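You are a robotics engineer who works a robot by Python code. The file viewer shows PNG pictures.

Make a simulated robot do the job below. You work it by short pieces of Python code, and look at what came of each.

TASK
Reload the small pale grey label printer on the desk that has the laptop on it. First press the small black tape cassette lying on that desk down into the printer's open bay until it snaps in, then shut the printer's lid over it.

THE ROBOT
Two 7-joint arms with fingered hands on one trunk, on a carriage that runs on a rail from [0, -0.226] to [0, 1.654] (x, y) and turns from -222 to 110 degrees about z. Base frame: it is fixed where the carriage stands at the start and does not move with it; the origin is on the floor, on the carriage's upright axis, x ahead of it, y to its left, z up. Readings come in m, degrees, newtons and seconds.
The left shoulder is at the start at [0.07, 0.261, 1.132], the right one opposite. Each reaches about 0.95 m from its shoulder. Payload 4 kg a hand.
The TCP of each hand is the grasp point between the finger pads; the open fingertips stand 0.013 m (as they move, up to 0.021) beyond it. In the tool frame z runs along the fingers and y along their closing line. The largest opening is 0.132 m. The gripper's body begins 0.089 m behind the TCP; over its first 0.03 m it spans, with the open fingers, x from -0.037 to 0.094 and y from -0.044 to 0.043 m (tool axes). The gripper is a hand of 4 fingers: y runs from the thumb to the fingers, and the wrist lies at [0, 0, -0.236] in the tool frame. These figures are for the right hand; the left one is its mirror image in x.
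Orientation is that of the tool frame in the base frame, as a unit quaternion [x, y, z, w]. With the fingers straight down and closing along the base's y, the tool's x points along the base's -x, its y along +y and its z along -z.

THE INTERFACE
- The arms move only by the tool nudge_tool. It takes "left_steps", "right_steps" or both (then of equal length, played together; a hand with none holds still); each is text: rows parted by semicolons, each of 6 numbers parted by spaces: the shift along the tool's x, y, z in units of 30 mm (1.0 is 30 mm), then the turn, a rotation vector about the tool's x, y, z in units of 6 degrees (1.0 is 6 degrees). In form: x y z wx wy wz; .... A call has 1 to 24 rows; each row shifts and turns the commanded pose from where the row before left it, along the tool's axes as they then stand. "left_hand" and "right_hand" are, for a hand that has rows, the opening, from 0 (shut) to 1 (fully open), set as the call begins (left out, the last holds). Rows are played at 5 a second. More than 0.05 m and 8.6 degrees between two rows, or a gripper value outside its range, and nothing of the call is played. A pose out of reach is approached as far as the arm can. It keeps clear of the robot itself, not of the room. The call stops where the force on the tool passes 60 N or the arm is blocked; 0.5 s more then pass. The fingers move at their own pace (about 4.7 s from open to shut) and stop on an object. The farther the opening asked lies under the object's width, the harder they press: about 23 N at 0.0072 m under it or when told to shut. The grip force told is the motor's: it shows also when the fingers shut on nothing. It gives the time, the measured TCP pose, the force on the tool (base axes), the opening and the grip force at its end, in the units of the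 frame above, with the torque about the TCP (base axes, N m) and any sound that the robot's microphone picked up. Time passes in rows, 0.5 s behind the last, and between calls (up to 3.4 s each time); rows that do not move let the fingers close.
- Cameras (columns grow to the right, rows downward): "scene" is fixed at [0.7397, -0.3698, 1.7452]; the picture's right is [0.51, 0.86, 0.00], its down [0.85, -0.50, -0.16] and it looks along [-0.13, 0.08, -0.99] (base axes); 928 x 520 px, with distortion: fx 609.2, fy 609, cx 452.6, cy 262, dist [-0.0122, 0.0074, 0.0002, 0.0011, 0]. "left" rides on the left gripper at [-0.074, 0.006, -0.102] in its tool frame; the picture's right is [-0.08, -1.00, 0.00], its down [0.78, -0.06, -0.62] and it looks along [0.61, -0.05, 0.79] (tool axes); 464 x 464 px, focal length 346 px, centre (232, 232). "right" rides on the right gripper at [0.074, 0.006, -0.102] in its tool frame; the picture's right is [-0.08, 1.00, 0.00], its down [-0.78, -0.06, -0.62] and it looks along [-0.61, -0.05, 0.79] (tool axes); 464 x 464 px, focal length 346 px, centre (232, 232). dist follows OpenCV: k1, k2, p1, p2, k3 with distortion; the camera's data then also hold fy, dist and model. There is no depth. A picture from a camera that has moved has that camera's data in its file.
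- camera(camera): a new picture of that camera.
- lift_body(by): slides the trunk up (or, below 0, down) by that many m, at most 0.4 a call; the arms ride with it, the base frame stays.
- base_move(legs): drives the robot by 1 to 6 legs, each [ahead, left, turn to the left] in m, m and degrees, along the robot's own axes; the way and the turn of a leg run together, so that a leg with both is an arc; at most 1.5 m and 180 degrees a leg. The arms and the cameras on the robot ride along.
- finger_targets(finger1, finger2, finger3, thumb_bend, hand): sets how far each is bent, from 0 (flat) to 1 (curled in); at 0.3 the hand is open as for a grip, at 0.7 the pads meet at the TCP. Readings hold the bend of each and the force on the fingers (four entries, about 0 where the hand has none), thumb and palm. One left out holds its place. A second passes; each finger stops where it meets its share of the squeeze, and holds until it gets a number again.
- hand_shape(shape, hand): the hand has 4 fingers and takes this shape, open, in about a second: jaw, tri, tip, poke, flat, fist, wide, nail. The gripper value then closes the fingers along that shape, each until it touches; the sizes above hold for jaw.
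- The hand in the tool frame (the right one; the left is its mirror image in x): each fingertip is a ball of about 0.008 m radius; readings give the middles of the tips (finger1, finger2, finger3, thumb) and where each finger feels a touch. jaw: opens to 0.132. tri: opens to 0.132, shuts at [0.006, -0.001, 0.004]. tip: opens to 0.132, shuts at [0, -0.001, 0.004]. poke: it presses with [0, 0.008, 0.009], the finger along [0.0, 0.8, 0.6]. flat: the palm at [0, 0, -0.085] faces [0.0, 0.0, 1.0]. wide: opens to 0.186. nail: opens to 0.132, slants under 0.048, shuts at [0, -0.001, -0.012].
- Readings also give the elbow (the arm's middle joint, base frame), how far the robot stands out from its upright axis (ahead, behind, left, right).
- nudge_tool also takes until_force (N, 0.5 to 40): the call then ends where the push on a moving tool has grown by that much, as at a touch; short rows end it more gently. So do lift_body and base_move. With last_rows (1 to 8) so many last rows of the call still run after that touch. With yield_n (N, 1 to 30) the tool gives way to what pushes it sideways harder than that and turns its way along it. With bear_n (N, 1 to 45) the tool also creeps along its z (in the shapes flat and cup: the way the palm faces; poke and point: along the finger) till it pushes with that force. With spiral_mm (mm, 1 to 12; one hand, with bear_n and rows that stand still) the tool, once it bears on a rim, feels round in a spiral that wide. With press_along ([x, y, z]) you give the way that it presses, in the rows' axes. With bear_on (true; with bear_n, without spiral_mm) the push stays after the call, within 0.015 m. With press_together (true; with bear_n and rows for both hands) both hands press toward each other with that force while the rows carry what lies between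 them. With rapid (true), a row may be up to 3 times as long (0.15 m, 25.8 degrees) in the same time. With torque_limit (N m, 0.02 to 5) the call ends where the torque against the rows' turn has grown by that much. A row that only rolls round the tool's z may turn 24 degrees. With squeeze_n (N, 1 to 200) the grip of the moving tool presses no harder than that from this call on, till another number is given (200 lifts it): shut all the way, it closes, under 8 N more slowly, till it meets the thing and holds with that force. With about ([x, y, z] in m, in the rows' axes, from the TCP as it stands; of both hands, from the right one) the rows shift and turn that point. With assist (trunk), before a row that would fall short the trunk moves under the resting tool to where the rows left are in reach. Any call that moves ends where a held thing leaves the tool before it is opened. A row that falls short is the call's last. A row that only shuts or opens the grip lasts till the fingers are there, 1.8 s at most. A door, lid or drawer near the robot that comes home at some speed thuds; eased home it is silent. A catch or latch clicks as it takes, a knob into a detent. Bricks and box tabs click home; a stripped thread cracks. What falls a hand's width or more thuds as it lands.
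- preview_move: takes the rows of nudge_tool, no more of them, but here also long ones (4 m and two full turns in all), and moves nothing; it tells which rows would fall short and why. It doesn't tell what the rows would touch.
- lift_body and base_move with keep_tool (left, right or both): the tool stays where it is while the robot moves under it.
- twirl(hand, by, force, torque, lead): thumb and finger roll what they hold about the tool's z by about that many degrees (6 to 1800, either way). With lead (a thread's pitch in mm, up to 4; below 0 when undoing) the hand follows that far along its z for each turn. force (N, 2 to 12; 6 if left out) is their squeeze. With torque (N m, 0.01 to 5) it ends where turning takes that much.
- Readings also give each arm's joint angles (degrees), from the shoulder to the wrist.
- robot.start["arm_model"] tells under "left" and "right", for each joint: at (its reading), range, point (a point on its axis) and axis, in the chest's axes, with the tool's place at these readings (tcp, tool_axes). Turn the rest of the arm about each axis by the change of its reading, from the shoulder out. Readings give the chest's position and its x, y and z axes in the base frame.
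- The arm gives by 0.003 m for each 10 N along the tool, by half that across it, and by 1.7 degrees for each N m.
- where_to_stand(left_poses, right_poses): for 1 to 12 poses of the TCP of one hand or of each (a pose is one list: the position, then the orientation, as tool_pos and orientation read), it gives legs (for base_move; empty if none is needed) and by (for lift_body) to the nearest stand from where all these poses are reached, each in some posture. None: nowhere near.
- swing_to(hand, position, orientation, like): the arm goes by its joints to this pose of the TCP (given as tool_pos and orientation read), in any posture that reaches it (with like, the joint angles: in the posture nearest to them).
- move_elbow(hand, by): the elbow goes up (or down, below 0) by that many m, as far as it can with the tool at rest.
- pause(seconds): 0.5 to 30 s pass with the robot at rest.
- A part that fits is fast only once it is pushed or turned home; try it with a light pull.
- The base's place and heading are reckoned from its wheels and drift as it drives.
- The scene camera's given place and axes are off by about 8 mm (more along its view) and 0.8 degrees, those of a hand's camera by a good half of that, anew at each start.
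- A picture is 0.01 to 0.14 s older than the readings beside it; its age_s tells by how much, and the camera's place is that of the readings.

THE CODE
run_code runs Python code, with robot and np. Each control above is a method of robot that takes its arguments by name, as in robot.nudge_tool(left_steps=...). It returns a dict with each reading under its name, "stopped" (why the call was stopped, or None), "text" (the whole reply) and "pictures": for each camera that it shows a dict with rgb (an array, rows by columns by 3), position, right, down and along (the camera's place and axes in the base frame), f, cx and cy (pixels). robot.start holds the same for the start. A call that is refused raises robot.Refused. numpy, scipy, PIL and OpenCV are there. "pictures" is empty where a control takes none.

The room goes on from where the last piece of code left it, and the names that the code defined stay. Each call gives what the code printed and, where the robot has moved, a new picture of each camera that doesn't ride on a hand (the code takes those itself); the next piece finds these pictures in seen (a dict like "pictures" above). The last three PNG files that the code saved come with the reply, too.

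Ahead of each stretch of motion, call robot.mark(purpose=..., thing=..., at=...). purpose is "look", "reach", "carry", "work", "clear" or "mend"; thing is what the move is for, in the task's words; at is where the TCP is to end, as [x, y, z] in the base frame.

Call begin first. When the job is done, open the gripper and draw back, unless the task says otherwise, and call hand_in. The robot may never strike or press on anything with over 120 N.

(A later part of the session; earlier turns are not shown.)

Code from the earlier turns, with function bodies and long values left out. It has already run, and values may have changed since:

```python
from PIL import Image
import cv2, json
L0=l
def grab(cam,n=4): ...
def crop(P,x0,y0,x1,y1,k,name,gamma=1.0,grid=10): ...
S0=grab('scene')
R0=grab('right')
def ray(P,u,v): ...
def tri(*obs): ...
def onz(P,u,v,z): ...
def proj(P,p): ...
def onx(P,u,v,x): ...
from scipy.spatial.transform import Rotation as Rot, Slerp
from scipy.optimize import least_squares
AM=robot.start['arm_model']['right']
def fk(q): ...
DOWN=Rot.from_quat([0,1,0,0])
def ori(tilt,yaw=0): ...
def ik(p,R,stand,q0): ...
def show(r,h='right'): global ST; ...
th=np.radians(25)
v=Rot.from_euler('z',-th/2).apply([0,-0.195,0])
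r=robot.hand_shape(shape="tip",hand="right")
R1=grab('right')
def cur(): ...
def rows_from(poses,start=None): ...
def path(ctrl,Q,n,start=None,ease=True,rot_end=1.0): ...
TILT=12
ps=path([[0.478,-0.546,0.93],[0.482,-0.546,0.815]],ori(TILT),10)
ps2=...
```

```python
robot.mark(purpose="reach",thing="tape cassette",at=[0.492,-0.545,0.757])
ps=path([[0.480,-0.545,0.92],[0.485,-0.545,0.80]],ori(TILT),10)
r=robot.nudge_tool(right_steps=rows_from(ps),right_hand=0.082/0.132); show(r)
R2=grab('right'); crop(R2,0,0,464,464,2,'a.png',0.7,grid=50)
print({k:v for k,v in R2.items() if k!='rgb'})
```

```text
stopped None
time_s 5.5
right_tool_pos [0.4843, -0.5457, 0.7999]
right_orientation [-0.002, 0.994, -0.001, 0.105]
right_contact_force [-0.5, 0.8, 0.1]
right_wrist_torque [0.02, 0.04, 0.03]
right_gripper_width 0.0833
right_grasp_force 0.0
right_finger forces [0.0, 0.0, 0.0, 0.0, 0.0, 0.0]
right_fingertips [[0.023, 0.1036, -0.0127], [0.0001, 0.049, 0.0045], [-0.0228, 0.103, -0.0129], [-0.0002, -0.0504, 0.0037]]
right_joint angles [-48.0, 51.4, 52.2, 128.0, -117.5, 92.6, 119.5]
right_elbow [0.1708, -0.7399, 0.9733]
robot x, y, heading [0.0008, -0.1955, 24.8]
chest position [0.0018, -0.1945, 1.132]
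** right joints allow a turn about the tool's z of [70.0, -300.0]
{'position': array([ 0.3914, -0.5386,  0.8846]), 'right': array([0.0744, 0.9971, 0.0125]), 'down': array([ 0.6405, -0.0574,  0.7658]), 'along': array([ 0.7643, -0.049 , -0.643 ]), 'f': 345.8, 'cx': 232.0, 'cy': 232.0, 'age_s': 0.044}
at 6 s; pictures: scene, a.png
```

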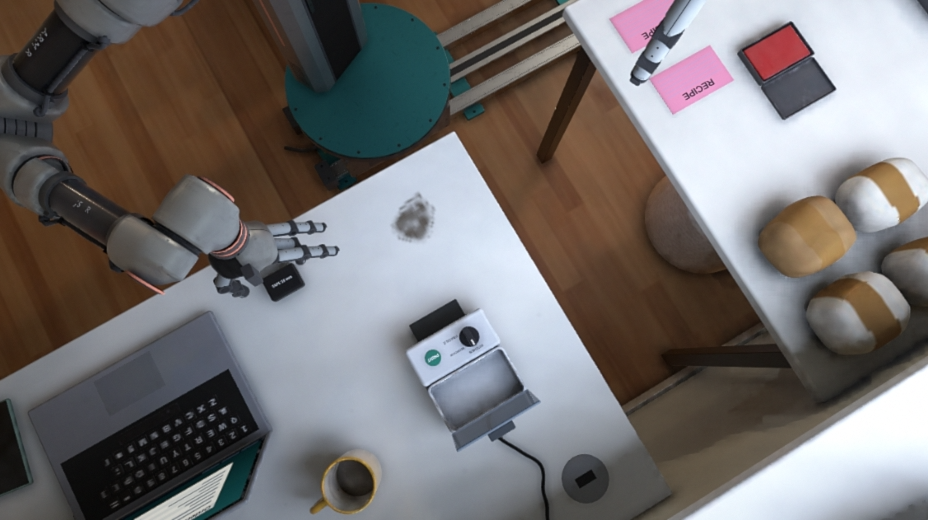

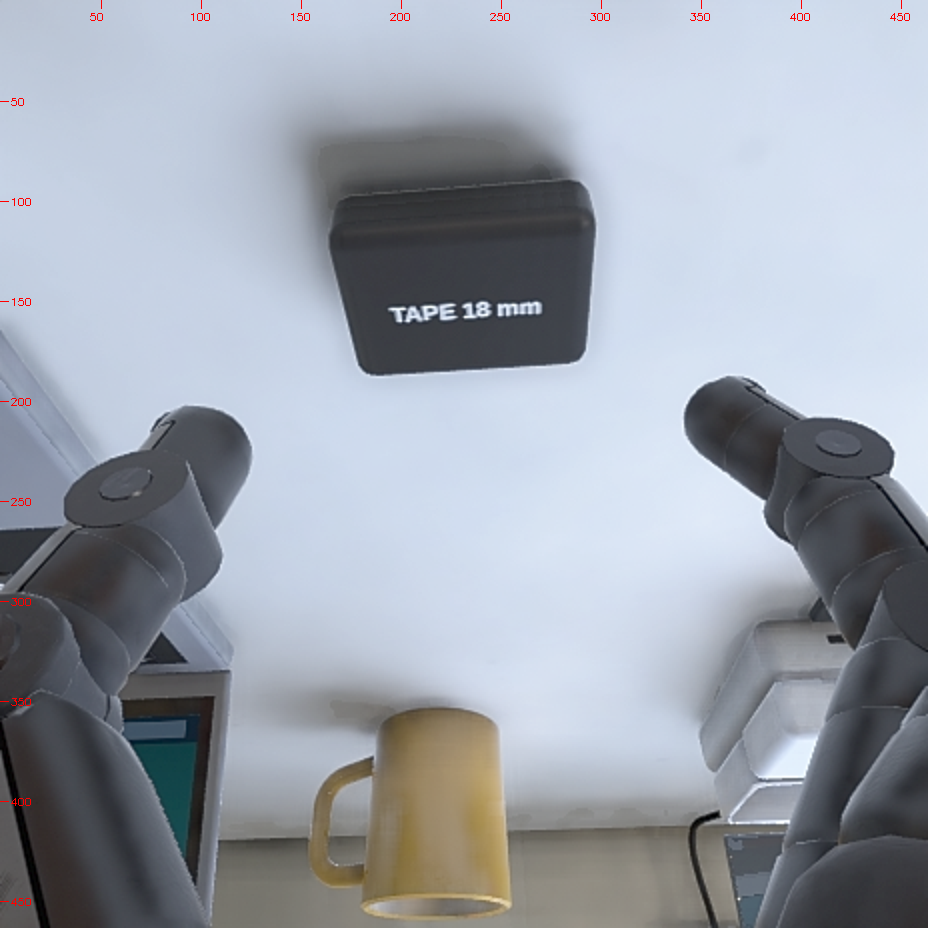

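```python
print('text',tri((R1,149.2,30.5),(R2,232.5,155)),tri((R0,167.2,199.8),(R1,149.2,30.5),(R2,232.5,155)),tri((S0,281.5,281.5),(R2,232.5,155)))
print('dot',tri((R1,222,29),(R2,376,74.5)),tri((R0,214.7,173.3),(R1,222,29),(R2,376,74.5)))
for z in (0.749,0.752,0.755):
    print(z,[onz(R2,*p,z) for p in [(164,120),(297.5,112),(292.5,175),(179,182),(235,184),(230,113)]])
for z in (0.731,0.735,0.738): print(z,[onz(R2,*p,z) for p in [(175,97.5),(283,89.5)]])
p,R=cur()
for t in ST['right_fingertips']: print(proj(R2,p+R.apply(t)))
crop(R2,150,75,310,200,6,'a.png',0.45)
im=R2['rgb'].copy(); im=cv2.resize((255*(im/255.)**.7).astype(np.uint8),None,fx=3,fy=3,interpolation=cv2.INTER_CUBIC)
for t in ST['right_fingertips']:
    q=p+R.apply(t); u=(proj(R2,q)+.5)*3; rad=0.008*345.8/((q-R2['position'])@R2['along'])*3
    cv2.circle(im,(int(u[0]),int(u[1])),int(rad),(255,0,0),1)
Image.fromarray(im[450:900]).save('b.png')
```

```text
text (array([ 0.4931, -0.5445,  0.7516]), [np.float64(0.00023320484998360055), np.float64(0.0002332048499834308)]) (array([ 0.4929, -0.5446,  0.7525]), [np.float64(0.0004742918155351844), np.float64(8.141697625661325e-05), np.float64(0.0005335016314079186)]) (array([ 0.4909, -0.5466,  0.7552]), [np.float64(0.002454816141283651), np.float64(0.0024548161412834136)])
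dot (array([ 0.4694, -0.478 ,  0.732 ]), [np.float64(9.057263575897686e-05), np.float64(9.057263575892599e-05)]) (array([ 0.4687, -0.4789,  0.7342]), [np.float64(0.0009095021305062712), np.float64(0.0008804228349649049), np.float64(0.00048569239181199975)])
0.749 [array([ 0.4737, -0.573 ,  0.749 ]), array([ 0.4746, -0.5147,  0.749 ]), array([ 0.5102, -0.5148,  0.749 ]), array([ 0.5099, -0.5733,  0.749 ]), array([ 0.5138, -0.5445,  0.749 ]), array([ 0.4727, -0.5438,  0.749 ])]
0.752 [array([ 0.4719, -0.5722,  0.752 ]), array([ 0.4728, -0.5152,  0.752 ]), array([ 0.5075, -0.5153,  0.752 ]), array([ 0.5073, -0.5726,  0.752 ]), array([ 0.5111, -0.5443,  0.752 ]), array([ 0.4709, -0.5437,  0.752 ])]
0.755 [array([ 0.47  , -0.5715,  0.755 ]), array([ 0.4709, -0.5158,  0.755 ]), array([ 0.5049, -0.5158,  0.755 ]), array([ 0.5046, -0.5718,  0.755 ]), array([ 0.5083, -0.5442,  0.755 ]), array([ 0.4691, -0.5436,  0.755 ])]
0.731 [array([ 0.4733, -0.5697,  0.731 ]), array([ 0.4735, -0.5191,  0.731 ])]
0.735 [array([ 0.4712, -0.5689,  0.735 ]), array([ 0.4714, -0.5196,  0.735 ])]
0.738 [array([ 0.4696, -0.5683,  0.738 ]), array([ 0.4698, -0.52  ,  0.738 ])]
[591.0602 154.5469]
[361.8189 202.4988]
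[518.8909 272.4424]
[ 96.6132 221.5678]
at 6 s; pictures: a.png, b.png
```

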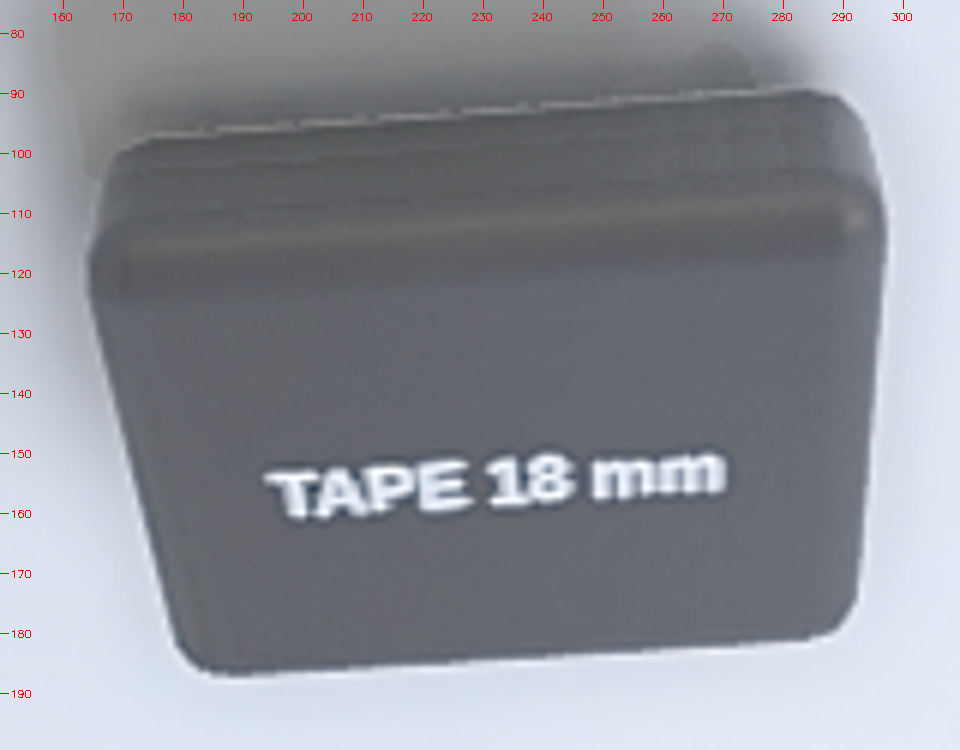

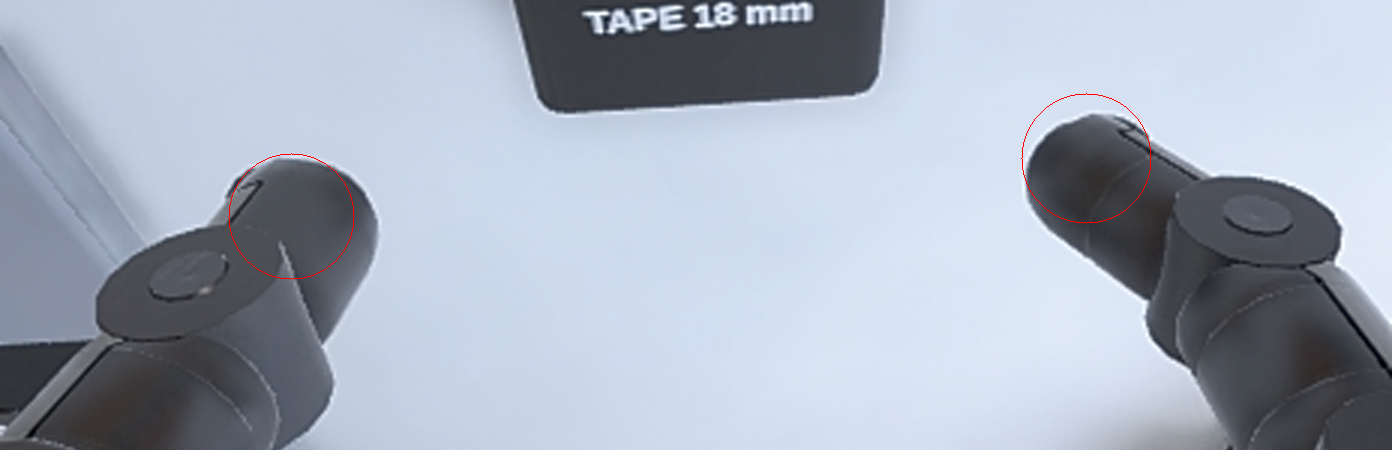

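```python
robot.mark(purpose="reach",thing="tape cassette",at=[0.490,-0.5443,0.746])
ps=path([[0.490,-0.5443,0.746]],ori(TILT),5)
r=robot.nudge_tool(right_steps=rows_from(ps),right_hand=0.072/0.132,until_force=4); show(r)
R3=grab('right'); crop(R3,0,0,464,464,2,'a.png',0.6,grid=50)
```

```text
stopped None
time_s 8.2
right_tool_pos [0.4898, -0.5446, 0.7461]
right_orientation [0.003, 0.995, -0.002, 0.104]
right_contact_force [-0.4, -0.3, 0.7]
right_wrist_torque [0.0, -0.03, 0.01]
right_gripper_width 0.0722
right_grasp_force 0.0
right_finger forces [0.0, 0.0, 0.0, 0.1, 0.0, 0.1]
right_fingertips [[0.0239, 0.1013, -0.0105], [-0.0004, 0.0429, 0.0054], [-0.0227, 0.1009, -0.0108], [0.0012, -0.0464, 0.0041]]
right_joint angles [-46.3, 49.8, 43.3, 124.1, -123.6, 86.2, 118.7]
right_elbow [0.1665, -0.7338, 0.9581]
robot x, y, heading [0.0008, -0.1955, 24.8]
chest position [0.0018, -0.1944, 1.132]
** right joints allow a turn about the tool's z of [80.0, -300.0]
at 8 s; pictures: scene, a.png
```

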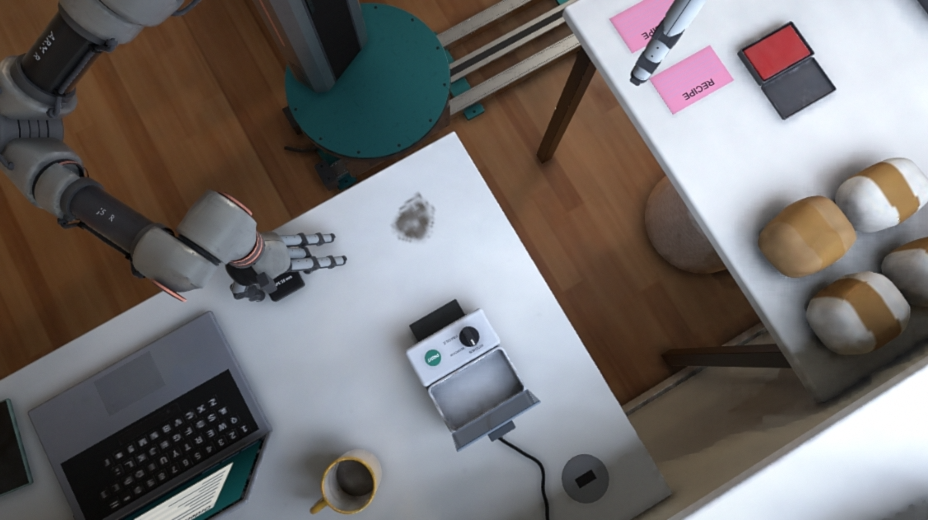

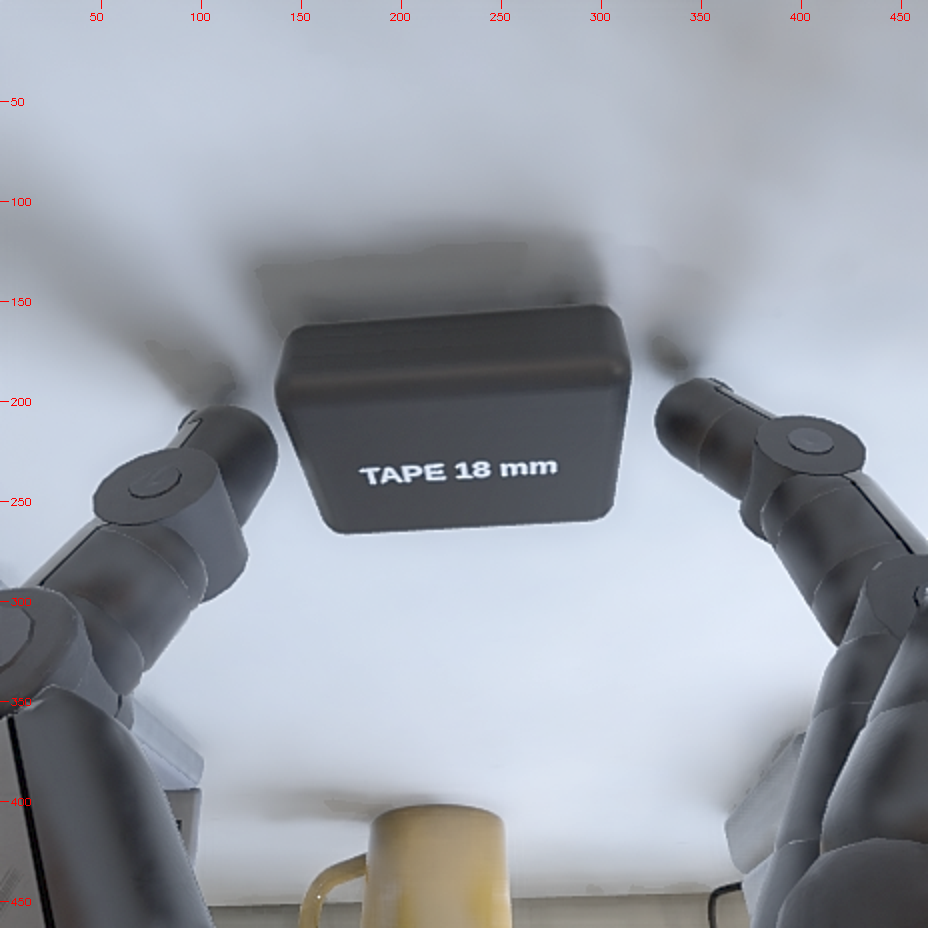

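```python
print(tri((R2,232.5,155),(R3,229,234.5)))
robot.mark(purpose="reach",thing="tape cassette",at=[0.490,-0.5443,0.746])
Z='0 0 0 0 0 0'
r=robot.nudge_tool(right_steps=Z,right_hand=0.0,squeeze_n=14); show(r)
print(r['text'])
R4=grab('right'); crop(R4,0,0,464,464,2,'a.png',0.6,grid=50)
```

```text
(array([ 0.4936, -0.5452,  0.7507]), [np.float64(0.0008588871479528998), np.float64(0.0008588871479530548)])
stopped None
time_s 9.7
right_tool_pos [0.4897, -0.5447, 0.7461]
right_orientation [0.003, 0.995, -0.002, 0.104]
right_contact_force [0.1, -0.3, -0.1]
right_wrist_torque [0.0, 0.02, -0.01]
right_gripper_width 0.0537
right_grasp_force 14.2
right_finger forces [0.0, 13.0, 0.0, 0.0, 13.0, 0.0]
right_fingertips [[0.0235, 0.0924, -0.0046], [0.0004, 0.0339, 0.0049], [-0.023, 0.0924, -0.004], [0.0002, -0.0378, 0.0044]]
right_joint angles [-46.3, 49.8, 43.4, 124.1, -123.6, 86.2, 118.7]
right_elbow [0.1665, -0.7338, 0.9581]
robot x, y, heading [0.0008, -0.1955, 24.8]
chest position [0.0018, -0.1945, 1.132]
** left_mean force [-0.09, 0.09, 0.39]
** right_mean force [-0.25, -0.11, 0.17]
** right_touch [None, [0.0, 0.0292, 0.0044], None, [0.0006, -0.0312, 0.0045]]
** right joints allow a turn about the tool's z of [80.0, -300.0]
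time_s: 9.7
left_tool_pos: [0.5549, 0.0078, 1.1725]
left_orientation: [-0.218, 0.976, 0.0, 0.0]
left_contact_force: [0.8, -0.2, 0.6]
left_mean force: [-0.09, 0.09, 0.39]
left_wrist_torque: [0.01, -0.02, -0.03]
left_gripper_width: 0.1318
left_grasp_force: 0.1
left_shape: jaw
left_bend: [0.3, 0.3, 0.3, 0.3]
left_finger forces: [0.0, 0.0, 0.1, 0.1, 0.1, 0.1]
left_fingertips: [[-0.0232, 0.0746, 0.0046], [0.0005, 0.0738, 0.0056], [0.0231, 0.0736, 0.0053], [0.0001, -0.0763, 0.0036]]
left_joint angles: [112.6, -5.4, -79.5, 38.3, -81.7, 112.5, -42.6]
left_elbow: [0.2873, 0.1561, 1.2787]
right_tool_pos: [0.4897, -0.5447, 0.7461]
right_orientation: [0.003, 0.995, -0.002, 0.104]
right_contact_force: [0.1, -0.3, -0.1]
right_mean force: [-0.25, -0.11, 0.17]
right_wrist_torque: [0.0, 0.02, -0.01]
right_gripper_width: 0.0537
right_grasp_force: 14.2
right_shape: tip
right_bend: [0.12, 0.55, 0.12, 0.53]
right_finger forces: [0.0, 13.0, 0.0, 0.0, 13.0, 0.0]
right_fingertips: [[0.0235, 0.0924, -0.0046], [0.0004, 0.0339, 0.0049], [-0.023, 0.0924, -0.004], [0.0002, -0.0378, 0.0044]]
right_touch: [-, [0.0, 0.0292, 0.0044], -, [0.0006, -0.0312, 0.0045]]
right_joint angles: [-46.3, 49.8, 43.4, 124.1, -123.6, 86.2, 118.7]
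right_elbow: [0.1665, -0.7338, 0.9581]
right joints allow a turn about the tool's z of: [80.0, -300.0]
trunk travel left (down, up): [-0.609, 0.331]
robot x, y, heading: [0.0008, -0.1955, 24.8]
stands out: [0.982, 0.218, 1.917, 0.644]
chest position: [0.0018, -0.1945, 1.132]
chest axes: [[0.9058, 0.4237, 0.0], [-0.4237, 0.9058, 0.0], [0.0, 0.0, 1.0]]
at 10 s; pictures: scene, a.png
```

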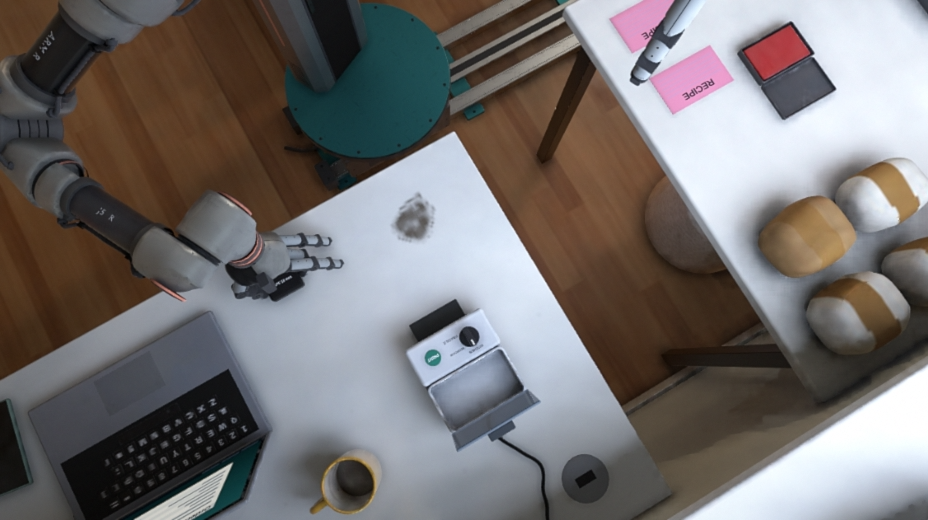

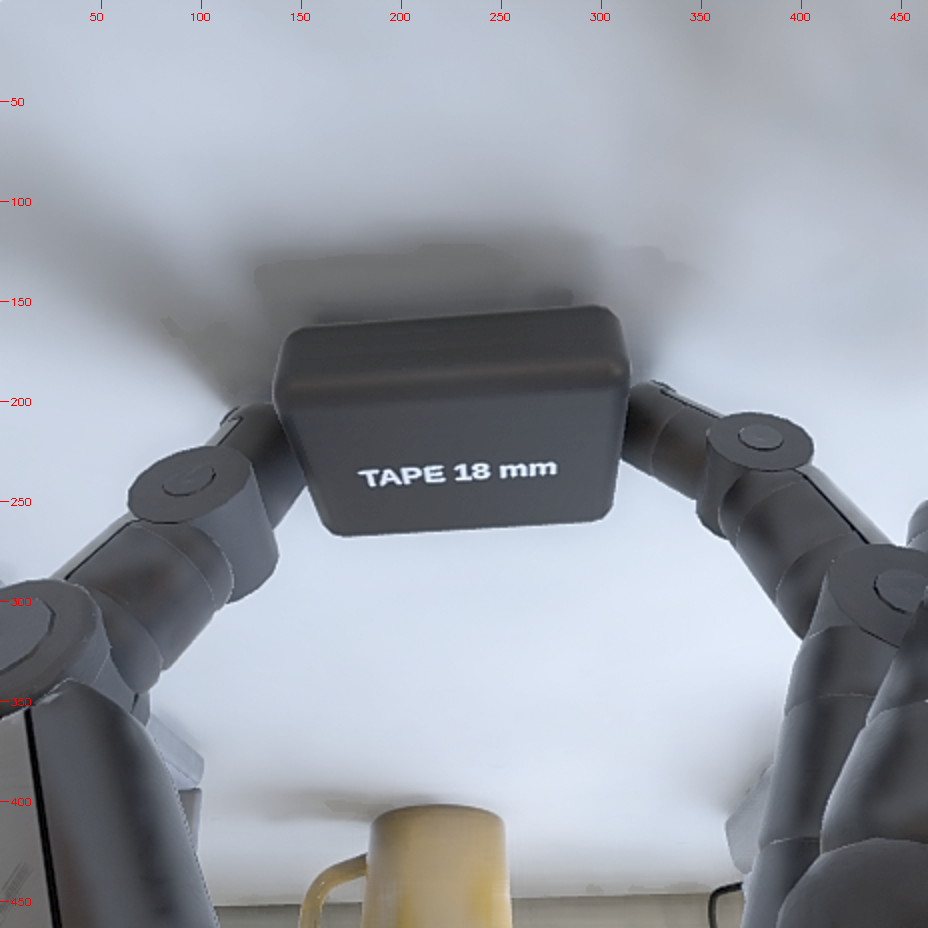

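```python
robot.mark(purpose="carry",thing="tape cassette",at=[0.797,-0.358,0.782])
ps=path([[0.485,-0.545,0.87],[0.62,-0.40,0.90],[0.783,-0.358,0.862]],ori(TILT),15)
r=robot.nudge_tool(right_steps=rows_from(ps)); show(r)
R5=grab('right'); crop(R5,0,0,464,464,2,'a.png',0.9,grid=50)
```

```text
stopped None
time_s 13.2
right_tool_pos [0.7811, -0.3565, 0.8642]
right_orientation [0.001, 0.995, 0.003, 0.103]
right_contact_force [-0.3, 0.4, -0.1]
right_wrist_torque [0.02, 0.0, -0.01]
right_gripper_width 0.0547
right_grasp_force 14.0
right_finger forces [0.0, 13.5, 0.0, 0.1, 13.4, 0.0]
right_fingertips [[0.0231, 0.0776, 0.0039], [0.0004, 0.0339, 0.0049], [-0.0227, 0.0776, 0.0041], [0.0002, -0.0378, 0.0044]]
right_joint angles [-60.6, 130.0, 32.0, 74.4, -67.7, 54.2, 126.7]
right_elbow [0.5042, -0.5535, 1.2332]
robot x, y, heading [0.0008, -0.1955, 24.8]
chest position [0.0021, -0.1945, 1.1319]
** right_touch [None, [0.0002, 0.0289, 0.0047], None, [-0.0003, -0.0309, 0.005]]
** right joints allow a turn about the tool's z of [60.0, -300.0]
at 13 s; pictures: scene, a.png
```

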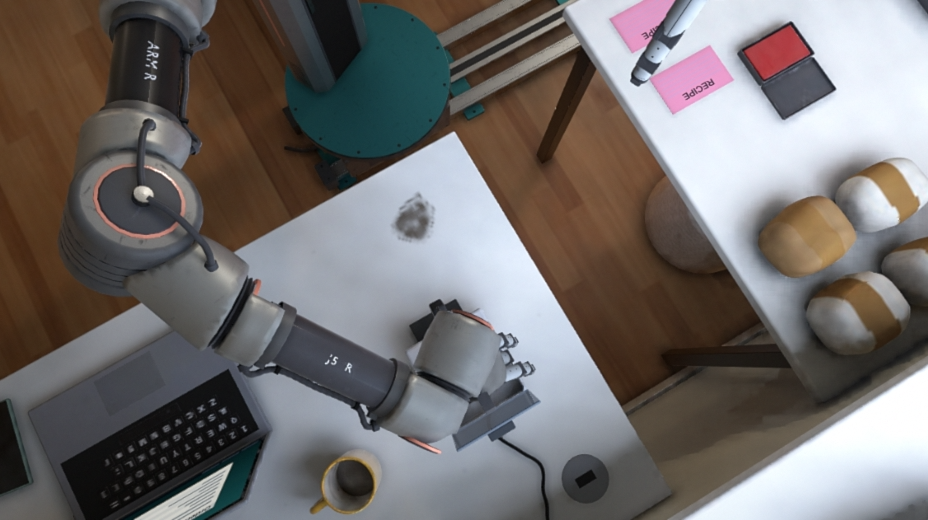

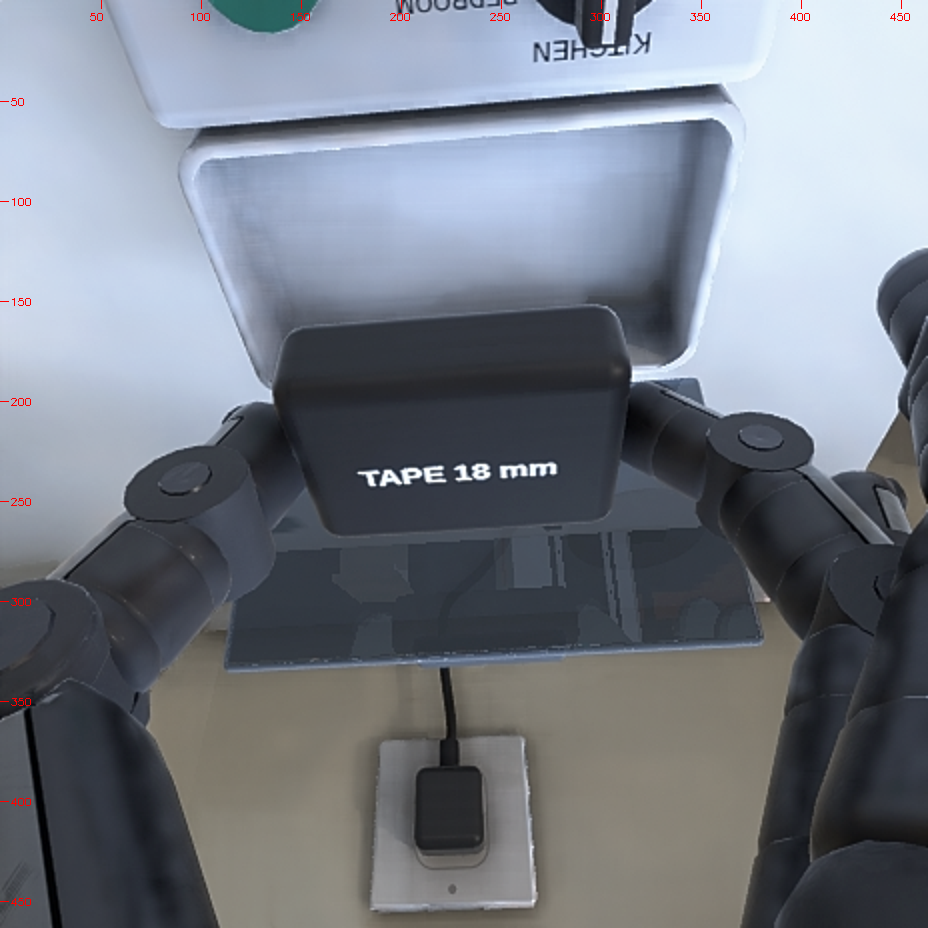

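```python
crop(R5,70,20,400,215,4,'a.png',1.0,grid=20)
crop(R5,90,170,400,350,4,'b.png',0.6,grid=20)
prs={'lid top -y':[(R0,269.7,416),(R1,163.7,361.3),(R5,111.5,335)],
'lid top +y':[(R0,351.3,413.5),(R1,254.3,379.3),(R5,381.5,321.5)],
'lid bot +y':[(R0,340.3,364.7),(R1,254.6,327.6),(R5,349,188.5)],
'knob tip':[(R0,326.3,339),(R1,259,289),(R5,303.5,21.5)]}
for k,o in prs.items(): print(k,tri(*o),tri(*o[1:]))
print(tri((S0,457,451),(R5,111.5,335)),tri((S0,540.5,401),(R5,381.5,321.5)),tri((S0,527,388.5),(R5,349,188.5)))
for z in (0.784,0.787,0.79):
    print(z)
    for k,p in {'front in L':(120,77.5),'front in R':(340,60.5),'left out':(91,95),'left out2':(125,181),'right out':(371.5,72),'right out2':(349,170),'left in':(99,95),'right in':(365,75),'back in':(325,183),'back out':(325,187.5)}.items(): print('  ',k,onz(R5,*p,z))
```

```text
lid top -y (array([ 0.8532, -0.4229,  0.8743]), [np.float64(0.0004928814870947766), np.float64(0.0007913660841813809), np.float64(0.0006651134280887225)]) (array([ 0.8527, -0.4226,  0.8745]), [np.float64(0.0006725149770277108), np.float64(0.0006725149770277625)])
lid top +y (array([ 0.8474, -0.2899,  0.8773]), [np.float64(0.0005652219239212766), np.float64(0.0006295635784383757), np.float64(0.0009224166570865397)]) (array([ 0.8576, -0.2853,  0.8718]), [np.float64(0.0001809160718449108), np.float64(0.00018091607184511153)])
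lid bot +y (array([ 0.8331, -0.2903,  0.7991]), [np.float64(0.0003643096058041948), np.float64(0.0007969461700201268), np.float64(0.0010956286788045301)]) (array([ 0.8387, -0.2876,  0.7938]), [np.float64(0.000787215444066111), np.float64(0.0007872154440660457)])
knob tip (array([ 0.7375, -0.3259,  0.8099]), [np.float64(0.0004649986629292464), np.float64(0.0003330208165085223), np.float64(0.000244392111027103)]) (array([ 0.7378, -0.3255,  0.8093]), [np.float64(7.664584275998011e-05), np.float64(7.664584276009956e-05)])
(array([ 0.8538, -0.4266,  0.8728]), [np.float64(0.0029613973612037485), np.float64(0.0029613973612037884)]) (array([ 0.8523, -0.2911,  0.8746]), [np.float64(0.0033580662724370233), np.float64(0.0033580662724370467)]) (array([ 0.8358, -0.2921,  0.7975]), [np.float64(0.0037347072118376038), np.float64(0.0037347072118376627)])
0.784
   front in L [ 0.7642 -0.4068  0.784 ]
   front in R [ 0.7647 -0.3024  0.784 ]
   left out [ 0.7716 -0.4239  0.784 ]
   left out2 [ 0.8284 -0.4245  0.784 ]
   right out [ 0.7714 -0.2863  0.784 ]
   right out2 [ 0.832  -0.2858  0.784 ]
   left in [ 0.7719 -0.42    0.784 ]
   right in [ 0.7726 -0.2892  0.784 ]
   back in [ 0.8414 -0.2992  0.784 ]
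   back out [ 0.8453 -0.2987  0.784 ]
0.787
   front in L [ 0.7628 -0.4058  0.787 ]
   front in R [ 0.7633 -0.3033  0.787 ]
   left out [ 0.7701 -0.4226  0.787 ]
   left out2 [ 0.8258 -0.4231  0.787 ]
   right out [ 0.7699 -0.2875  0.787 ]
   right out2 [ 0.8294 -0.287   0.787 ]
   left in [ 0.7704 -0.4187  0.787 ]
   right in [ 0.7711 -0.2903  0.787 ]
   back in [ 0.8386 -0.3001  0.787 ]
   back out [ 0.8425 -0.2996  0.787 ]
0.79
   front in L [ 0.7614 -0.4048  0.79  ]
   front in R [ 0.7619 -0.3042  0.79  ]
   left out [ 0.7686 -0.4212  0.79  ]
   left out2 [ 0.8233 -0.4218  0.79  ]
   right out [ 0.7684 -0.2887  0.79  ]
   right out2 [ 0.8267 -0.2882  0.79  ]
   left in [ 0.7689 -0.4175  0.79  ]
   right in [ 0.7695 -0.2914  0.79  ]
   back in [ 0.8358 -0.3011  0.79  ]
   back out [ 0.8396 -0.3006  0.79  ]
at 13 s; pictures: a.png, b.png
```

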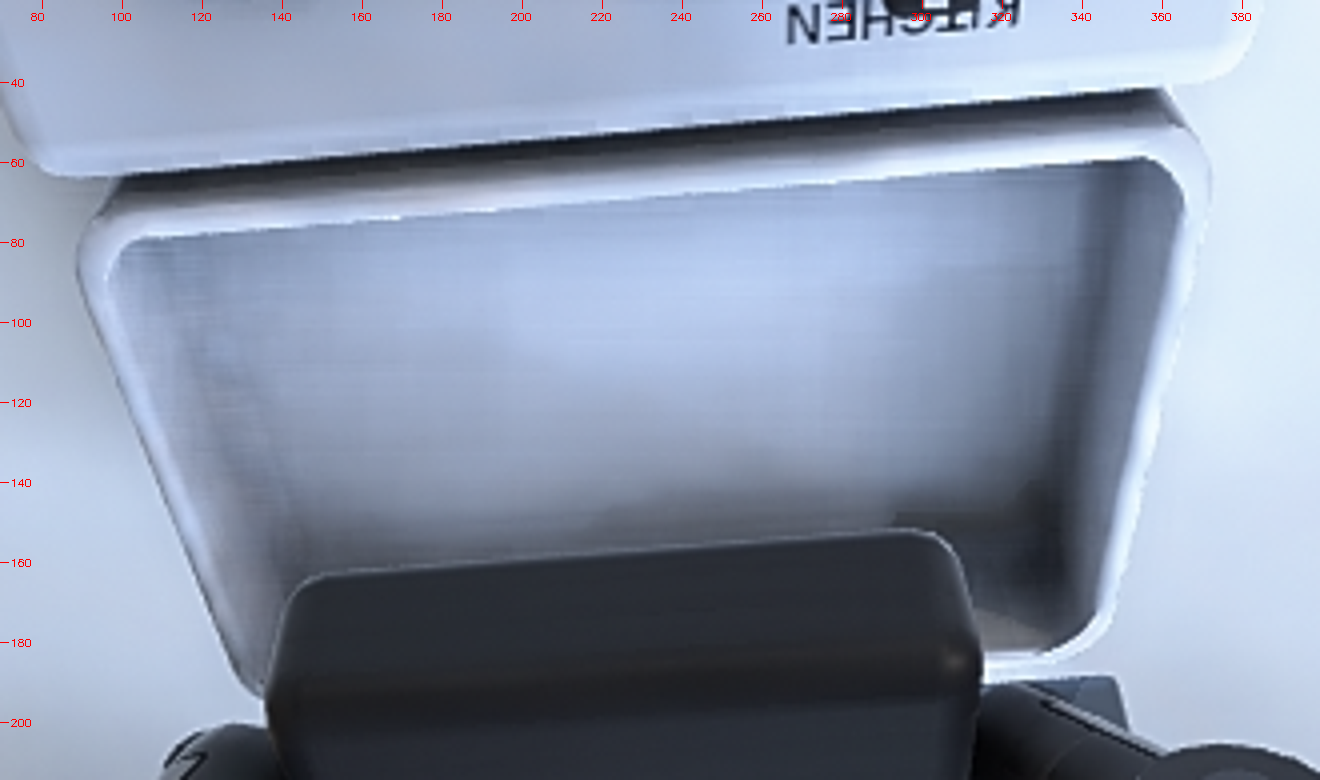

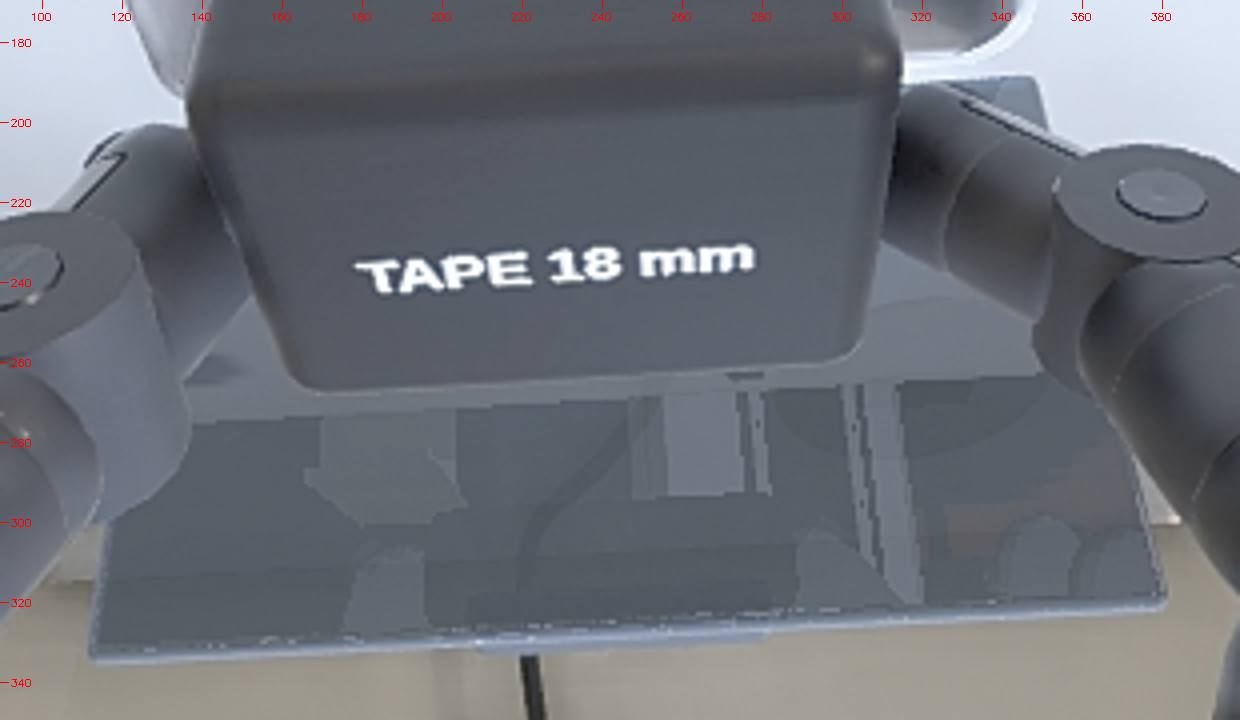

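```python
robot.mark(purpose="carry",thing="tape cassette",at=[0.797,-0.355,0.780])
ps=path([[0.795,-0.355,0.85],[0.797,-0.355,0.812]],ori(TILT),6)
r=robot.nudge_tool(right_steps=rows_from(ps),right_hand=0.045/0.132); show(r)
R6=grab('right'); crop(R6,0,0,464,464,2,'a.png',0.9,grid=50)
```

```text
stopped None
time_s 14.9
right_tool_pos [0.7982, -0.3542, 0.8097]
right_orientation [-0.001, 0.994, 0.0, 0.107]
right_contact_force [-1.3, -0.4, 0.4]
right_wrist_torque [0.01, -0.02, 0.01]
right_gripper_width 0.0547
right_grasp_force 13.8
right_finger forces [0.0, 13.4, 0.0, 0.1, 13.3, 0.1]
right_fingertips [[0.0231, 0.0776, 0.0039], [0.0004, 0.0339, 0.0049], [-0.0227, 0.0776, 0.0041], [0.0002, -0.0378, 0.0044]]
right_joint angles [-66.5, 134.9, 26.2, 69.3, -60.2, 45.8, 122.8]
right_elbow [0.5183, -0.5206, 1.2158]
robot x, y, heading [0.0008, -0.1955, 24.8]
chest position [0.0018, -0.1944, 1.132]
** right_touch [None, [-0.0004, 0.0296, 0.0048], None, [0.0004, -0.0314, 0.0036]]
** right joints allow a turn about the tool's z of [60.0, -290.0]
at 15 s; pictures: scene, a.png
```

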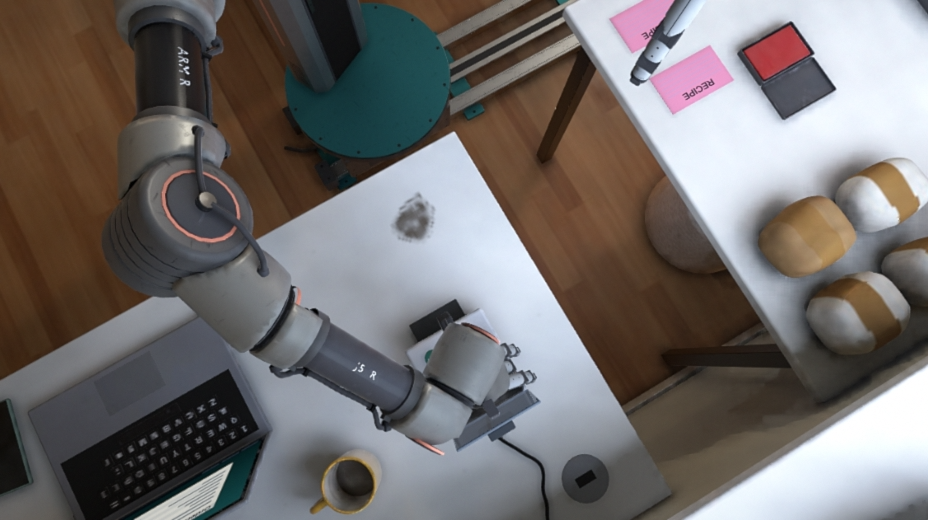

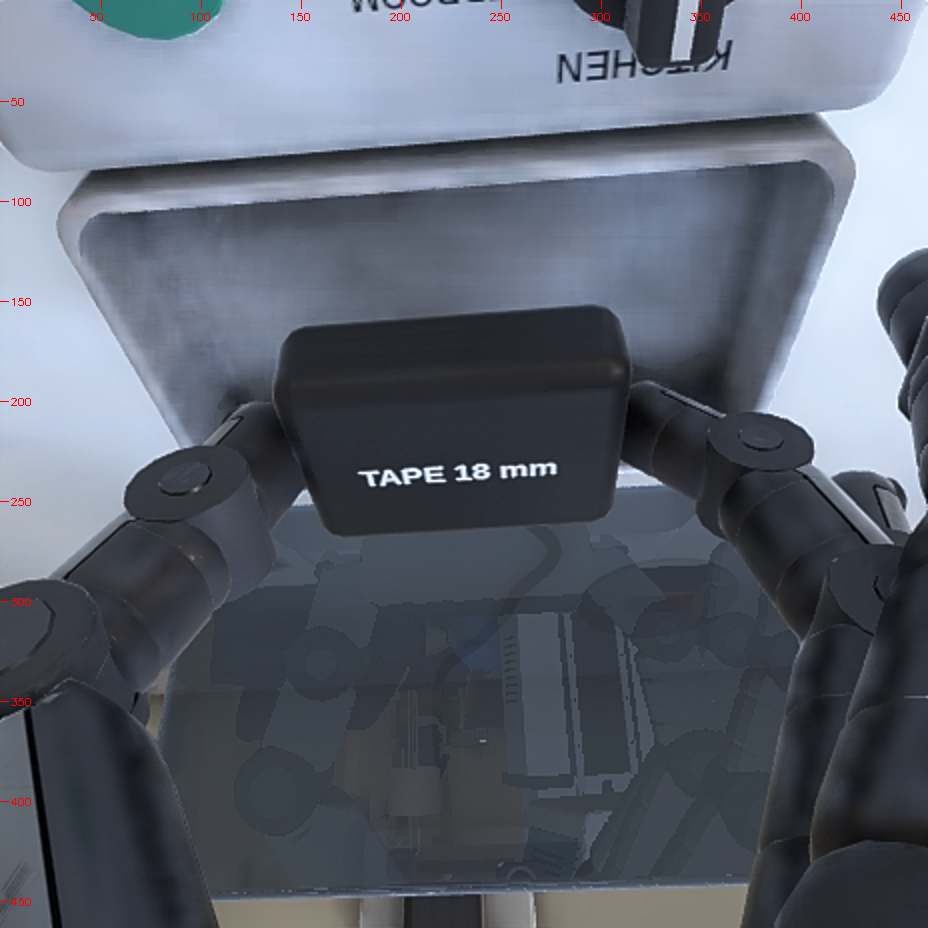

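```python
robot.mark(purpose="carry",thing="tape cassette",at=[0.797,-0.355,0.780])
r=robot.finger_targets(finger1=0.0,finger3=0.0,hand="right"); show(r); print(r['right_bend'])
R6=grab('right'); crop(R6,0,0,464,464,2,'a.png',0.9,grid=50)
print('N',tri((R5,270.5,25.5),(R6,283.5,68*0.5-.5)))
print('corner R',tri((R5,361.5,61.5),(R6,412.5,84)),'corner L',tri((R5,98,82),(R6,42.5,110)))
for z in (0.786,0.789):
    print(z)
    for k,p in {'front in L':(60,105.5),'front in R':(390,80.5),'left out':(30,120),'left out2':(85,215),'right out':(426,93),'right out2':(381,200),'left in':(41,122),'right in':(416,97),'back in':(314,233),'lid bot':(320,242.5)}.items(): print('  ',k,onz(R6,*p,z))
print(robot.preview_move(right_steps=rows_from([([0.797,-0.355,0.772],ori(TILT))]))['text'])
```

```text
stopped None
time_s 15.9
right_tool_pos [0.7983, -0.3543, 0.8098]
right_orientation [-0.002, 0.994, 0.0, 0.107]
right_contact_force [0.8, -0.2, -0.3]
right_wrist_torque [-0.02, 0.0, -0.02]
right_gripper_width 0.1253
right_grasp_force 13.5
right_finger forces [0.0, 13.2, 0.0, 0.0, 13.2, 0.0]
right_fingertips [[0.0224, 0.099, -0.0099], [0.0004, 0.0329, 0.0045], [-0.024, 0.0991, -0.0094], [0.0002, -0.0378, 0.0044]]
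right_joint angles [-66.4, 134.8, 26.3, 69.3, -60.3, 45.8, 122.8]
right_elbow [0.5176, -0.5207, 1.2134]
robot x, y, heading [0.0008, -0.1955, 24.8]
chest position [0.0018, -0.1945, 1.132]
** left_mean force [-0.07, -0.08, 0.33]
** right_mean force [0.05, 0.08, -0.53]
** right_touch [None, [0.0, 0.0275, 0.005], None, [0.0, -0.0324, 0.0041]]
[0.05, 0.55, 0.05, 0.53]
N (array([ 0.7464, -0.3357,  0.7871]), [np.float64(0.00041925069395483134), np.float64(0.0004192506939548672)])
corner R (array([ 0.7649, -0.2934,  0.787 ]), [np.float64(0.0003977876083551472), np.float64(0.00039778760835528344)]) corner L (array([ 0.7653, -0.4177,  0.7847]), [np.float64(0.00019609999955755997), np.float64(0.00019609999955771598)])
0.786
   front in L [ 0.7637 -0.4102  0.786 ]
   front in R [ 0.7641 -0.3008  0.786 ]
   left out [ 0.7681 -0.4231  0.786 ]
   left out2 [ 0.8174 -0.4236  0.786 ]
   right out [ 0.7694 -0.2875  0.786 ]
   right out2 [ 0.8199 -0.2895  0.786 ]
   left in [ 0.7692 -0.4197  0.786 ]
   right in [ 0.7706 -0.2904  0.786 ]
   back in [ 0.8406 -0.3169  0.786 ]
   lid bot [ 0.8487 -0.313   0.786 ]
0.789
   front in L [ 0.7621 -0.4086  0.789 ]
   front in R [ 0.7624 -0.3022  0.789 ]
   left out [ 0.7664 -0.421   0.789 ]
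   left out2 [ 0.8143 -0.4215  0.789 ]
   right out [ 0.7677 -0.2892  0.789 ]
   right out2 [ 0.8167 -0.2912  0.789 ]
   left in [ 0.7675 -0.4177  0.789 ]
   right in [ 0.7688 -0.292   0.789 ]
   back in [ 0.8368 -0.3178  0.789 ]
   lid bot [ 0.8447 -0.314   0.789 ]
every row is in reach
right fingertips at the last pose, as now bent (base frame): [[0.773, -0.257, 0.778], [0.798, -0.323, 0.768], [0.818, -0.257, 0.787], [0.798, -0.394, 0.769]]
at 16 s; pictures: scene, a.png
```

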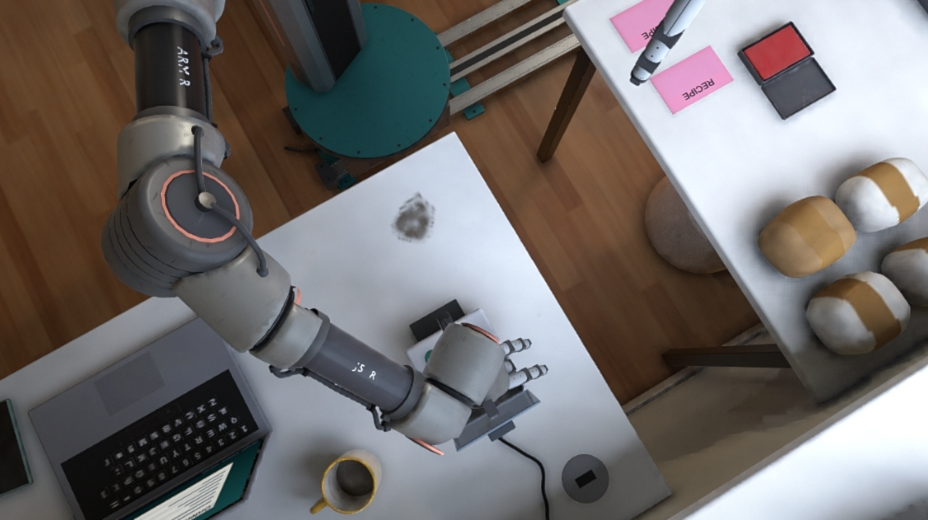

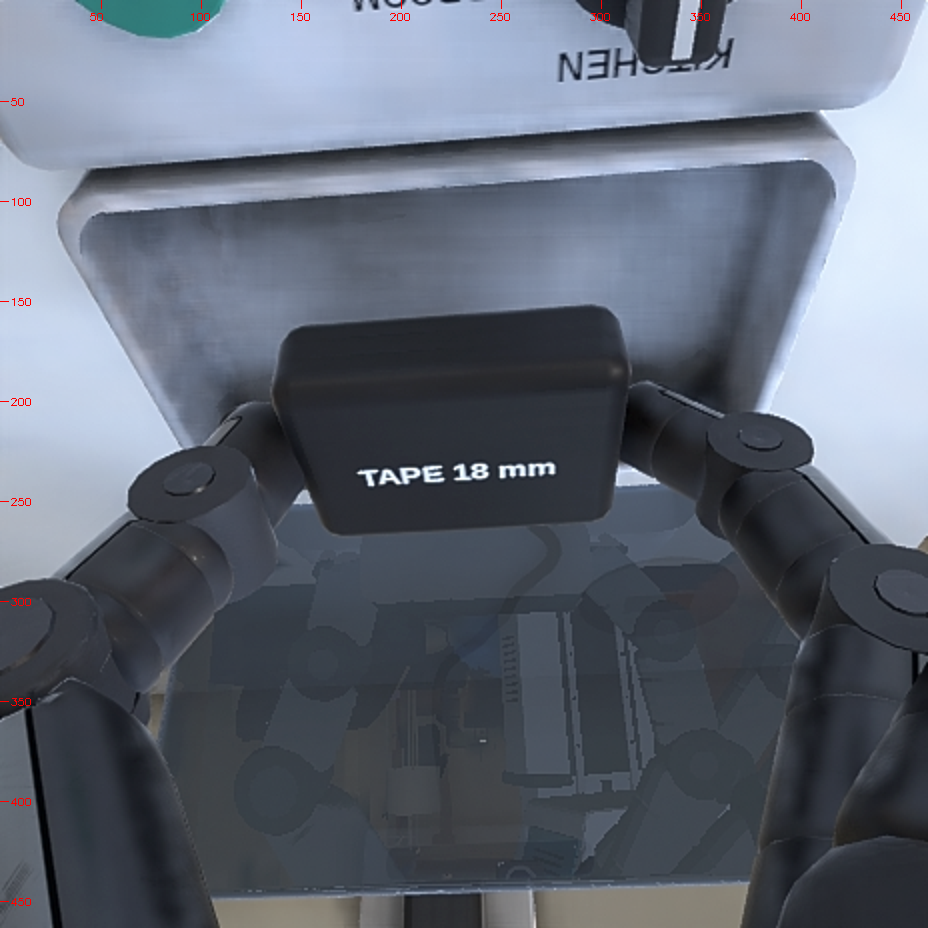

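```python
robot.mark(purpose="work",thing="tape cassette into the printer's bay",at=[0.798,-0.355,0.776])
zs=[0.805,0.800,0.795,0.790,0.786,0.783]+list(np.arange(0.781,0.768,-0.0015))
ps=[([0.798,-0.355,z],ori(TILT)) for z in zs]
r=robot.nudge_tool(right_steps=rows_from(ps),until_force=14); show(r)
print([l for l in r['text'].split('\n') if not l.startswith(('left','right_'))])
R7=grab('right'); crop(R7,0,0,464,464,2,'a.png',0.8,grid=50)
```

```text
stopped stopped in row 15 (right hand): the force on the tool changed by as much as was asked; the commanded pose now lies on the row's line, as far along as the tool got
time_s 19.5
right_tool_pos [0.7992, -0.3561, 0.7785]
right_orientation [-0.001, 0.994, -0.001, 0.108]
right_contact_force [0.9, -1.1, 3.6]
right_wrist_torque [-0.05, -0.02, 0.04]
right_gripper_width 0.1271
right_grasp_force 14.8
right_finger forces [0.0, 14.9, 0.0, 0.0, 15.2, 0.0]
right_fingertips [[0.0228, 0.1008, -0.0106], [0.0004, 0.0329, 0.0045], [-0.0223, 0.1012, -0.0112], [0.0002, -0.0378, 0.0044]]
right_joint angles [-65.4, 143.8, 7.8, 70.5, -38.2, 33.5, 112.8]
right_elbow [0.5264, -0.477, 1.2289]
robot x, y, heading [0.0008, -0.1955, 24.8]
chest position [0.0007, -0.1937, 1.1315]
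** right_touch [None, [0.0001, 0.0284, 0.0049], None, [-0.0002, -0.0324, 0.004]]
** right joints allow a turn about the tool's z of [60.0, -280.0]
** stopped in row 15 (right hand) the force on the tool changed by as much as was asked; the commanded pose now lies on the row's line, as far along as the tool got
['time_s: 19.5', "right joints allow a turn about the tool's z of: [60.0, -280.0]", 'trunk travel left (down, up): [-0.609, 0.331]', 'robot x, y, heading: [0.0008, -0.1955, 24.8]', 'stands out: [0.982, 0.219, 1.917, 0.572]', 'chest position: [0.0007, -0.1937, 1.1315]', 'chest axes: [[0.9058, 0.4238, 0.0005], [-0.4238, 0.9058, -0.0004], [-0.0006, 0.0001, 1.0]]', "stopped in row 15 (right hand): the force on the tool changed by as much as was asked; the commanded pose now lies on the row's line, as far along as the tool got"]
at 19 s; pictures: scene, a.png
```

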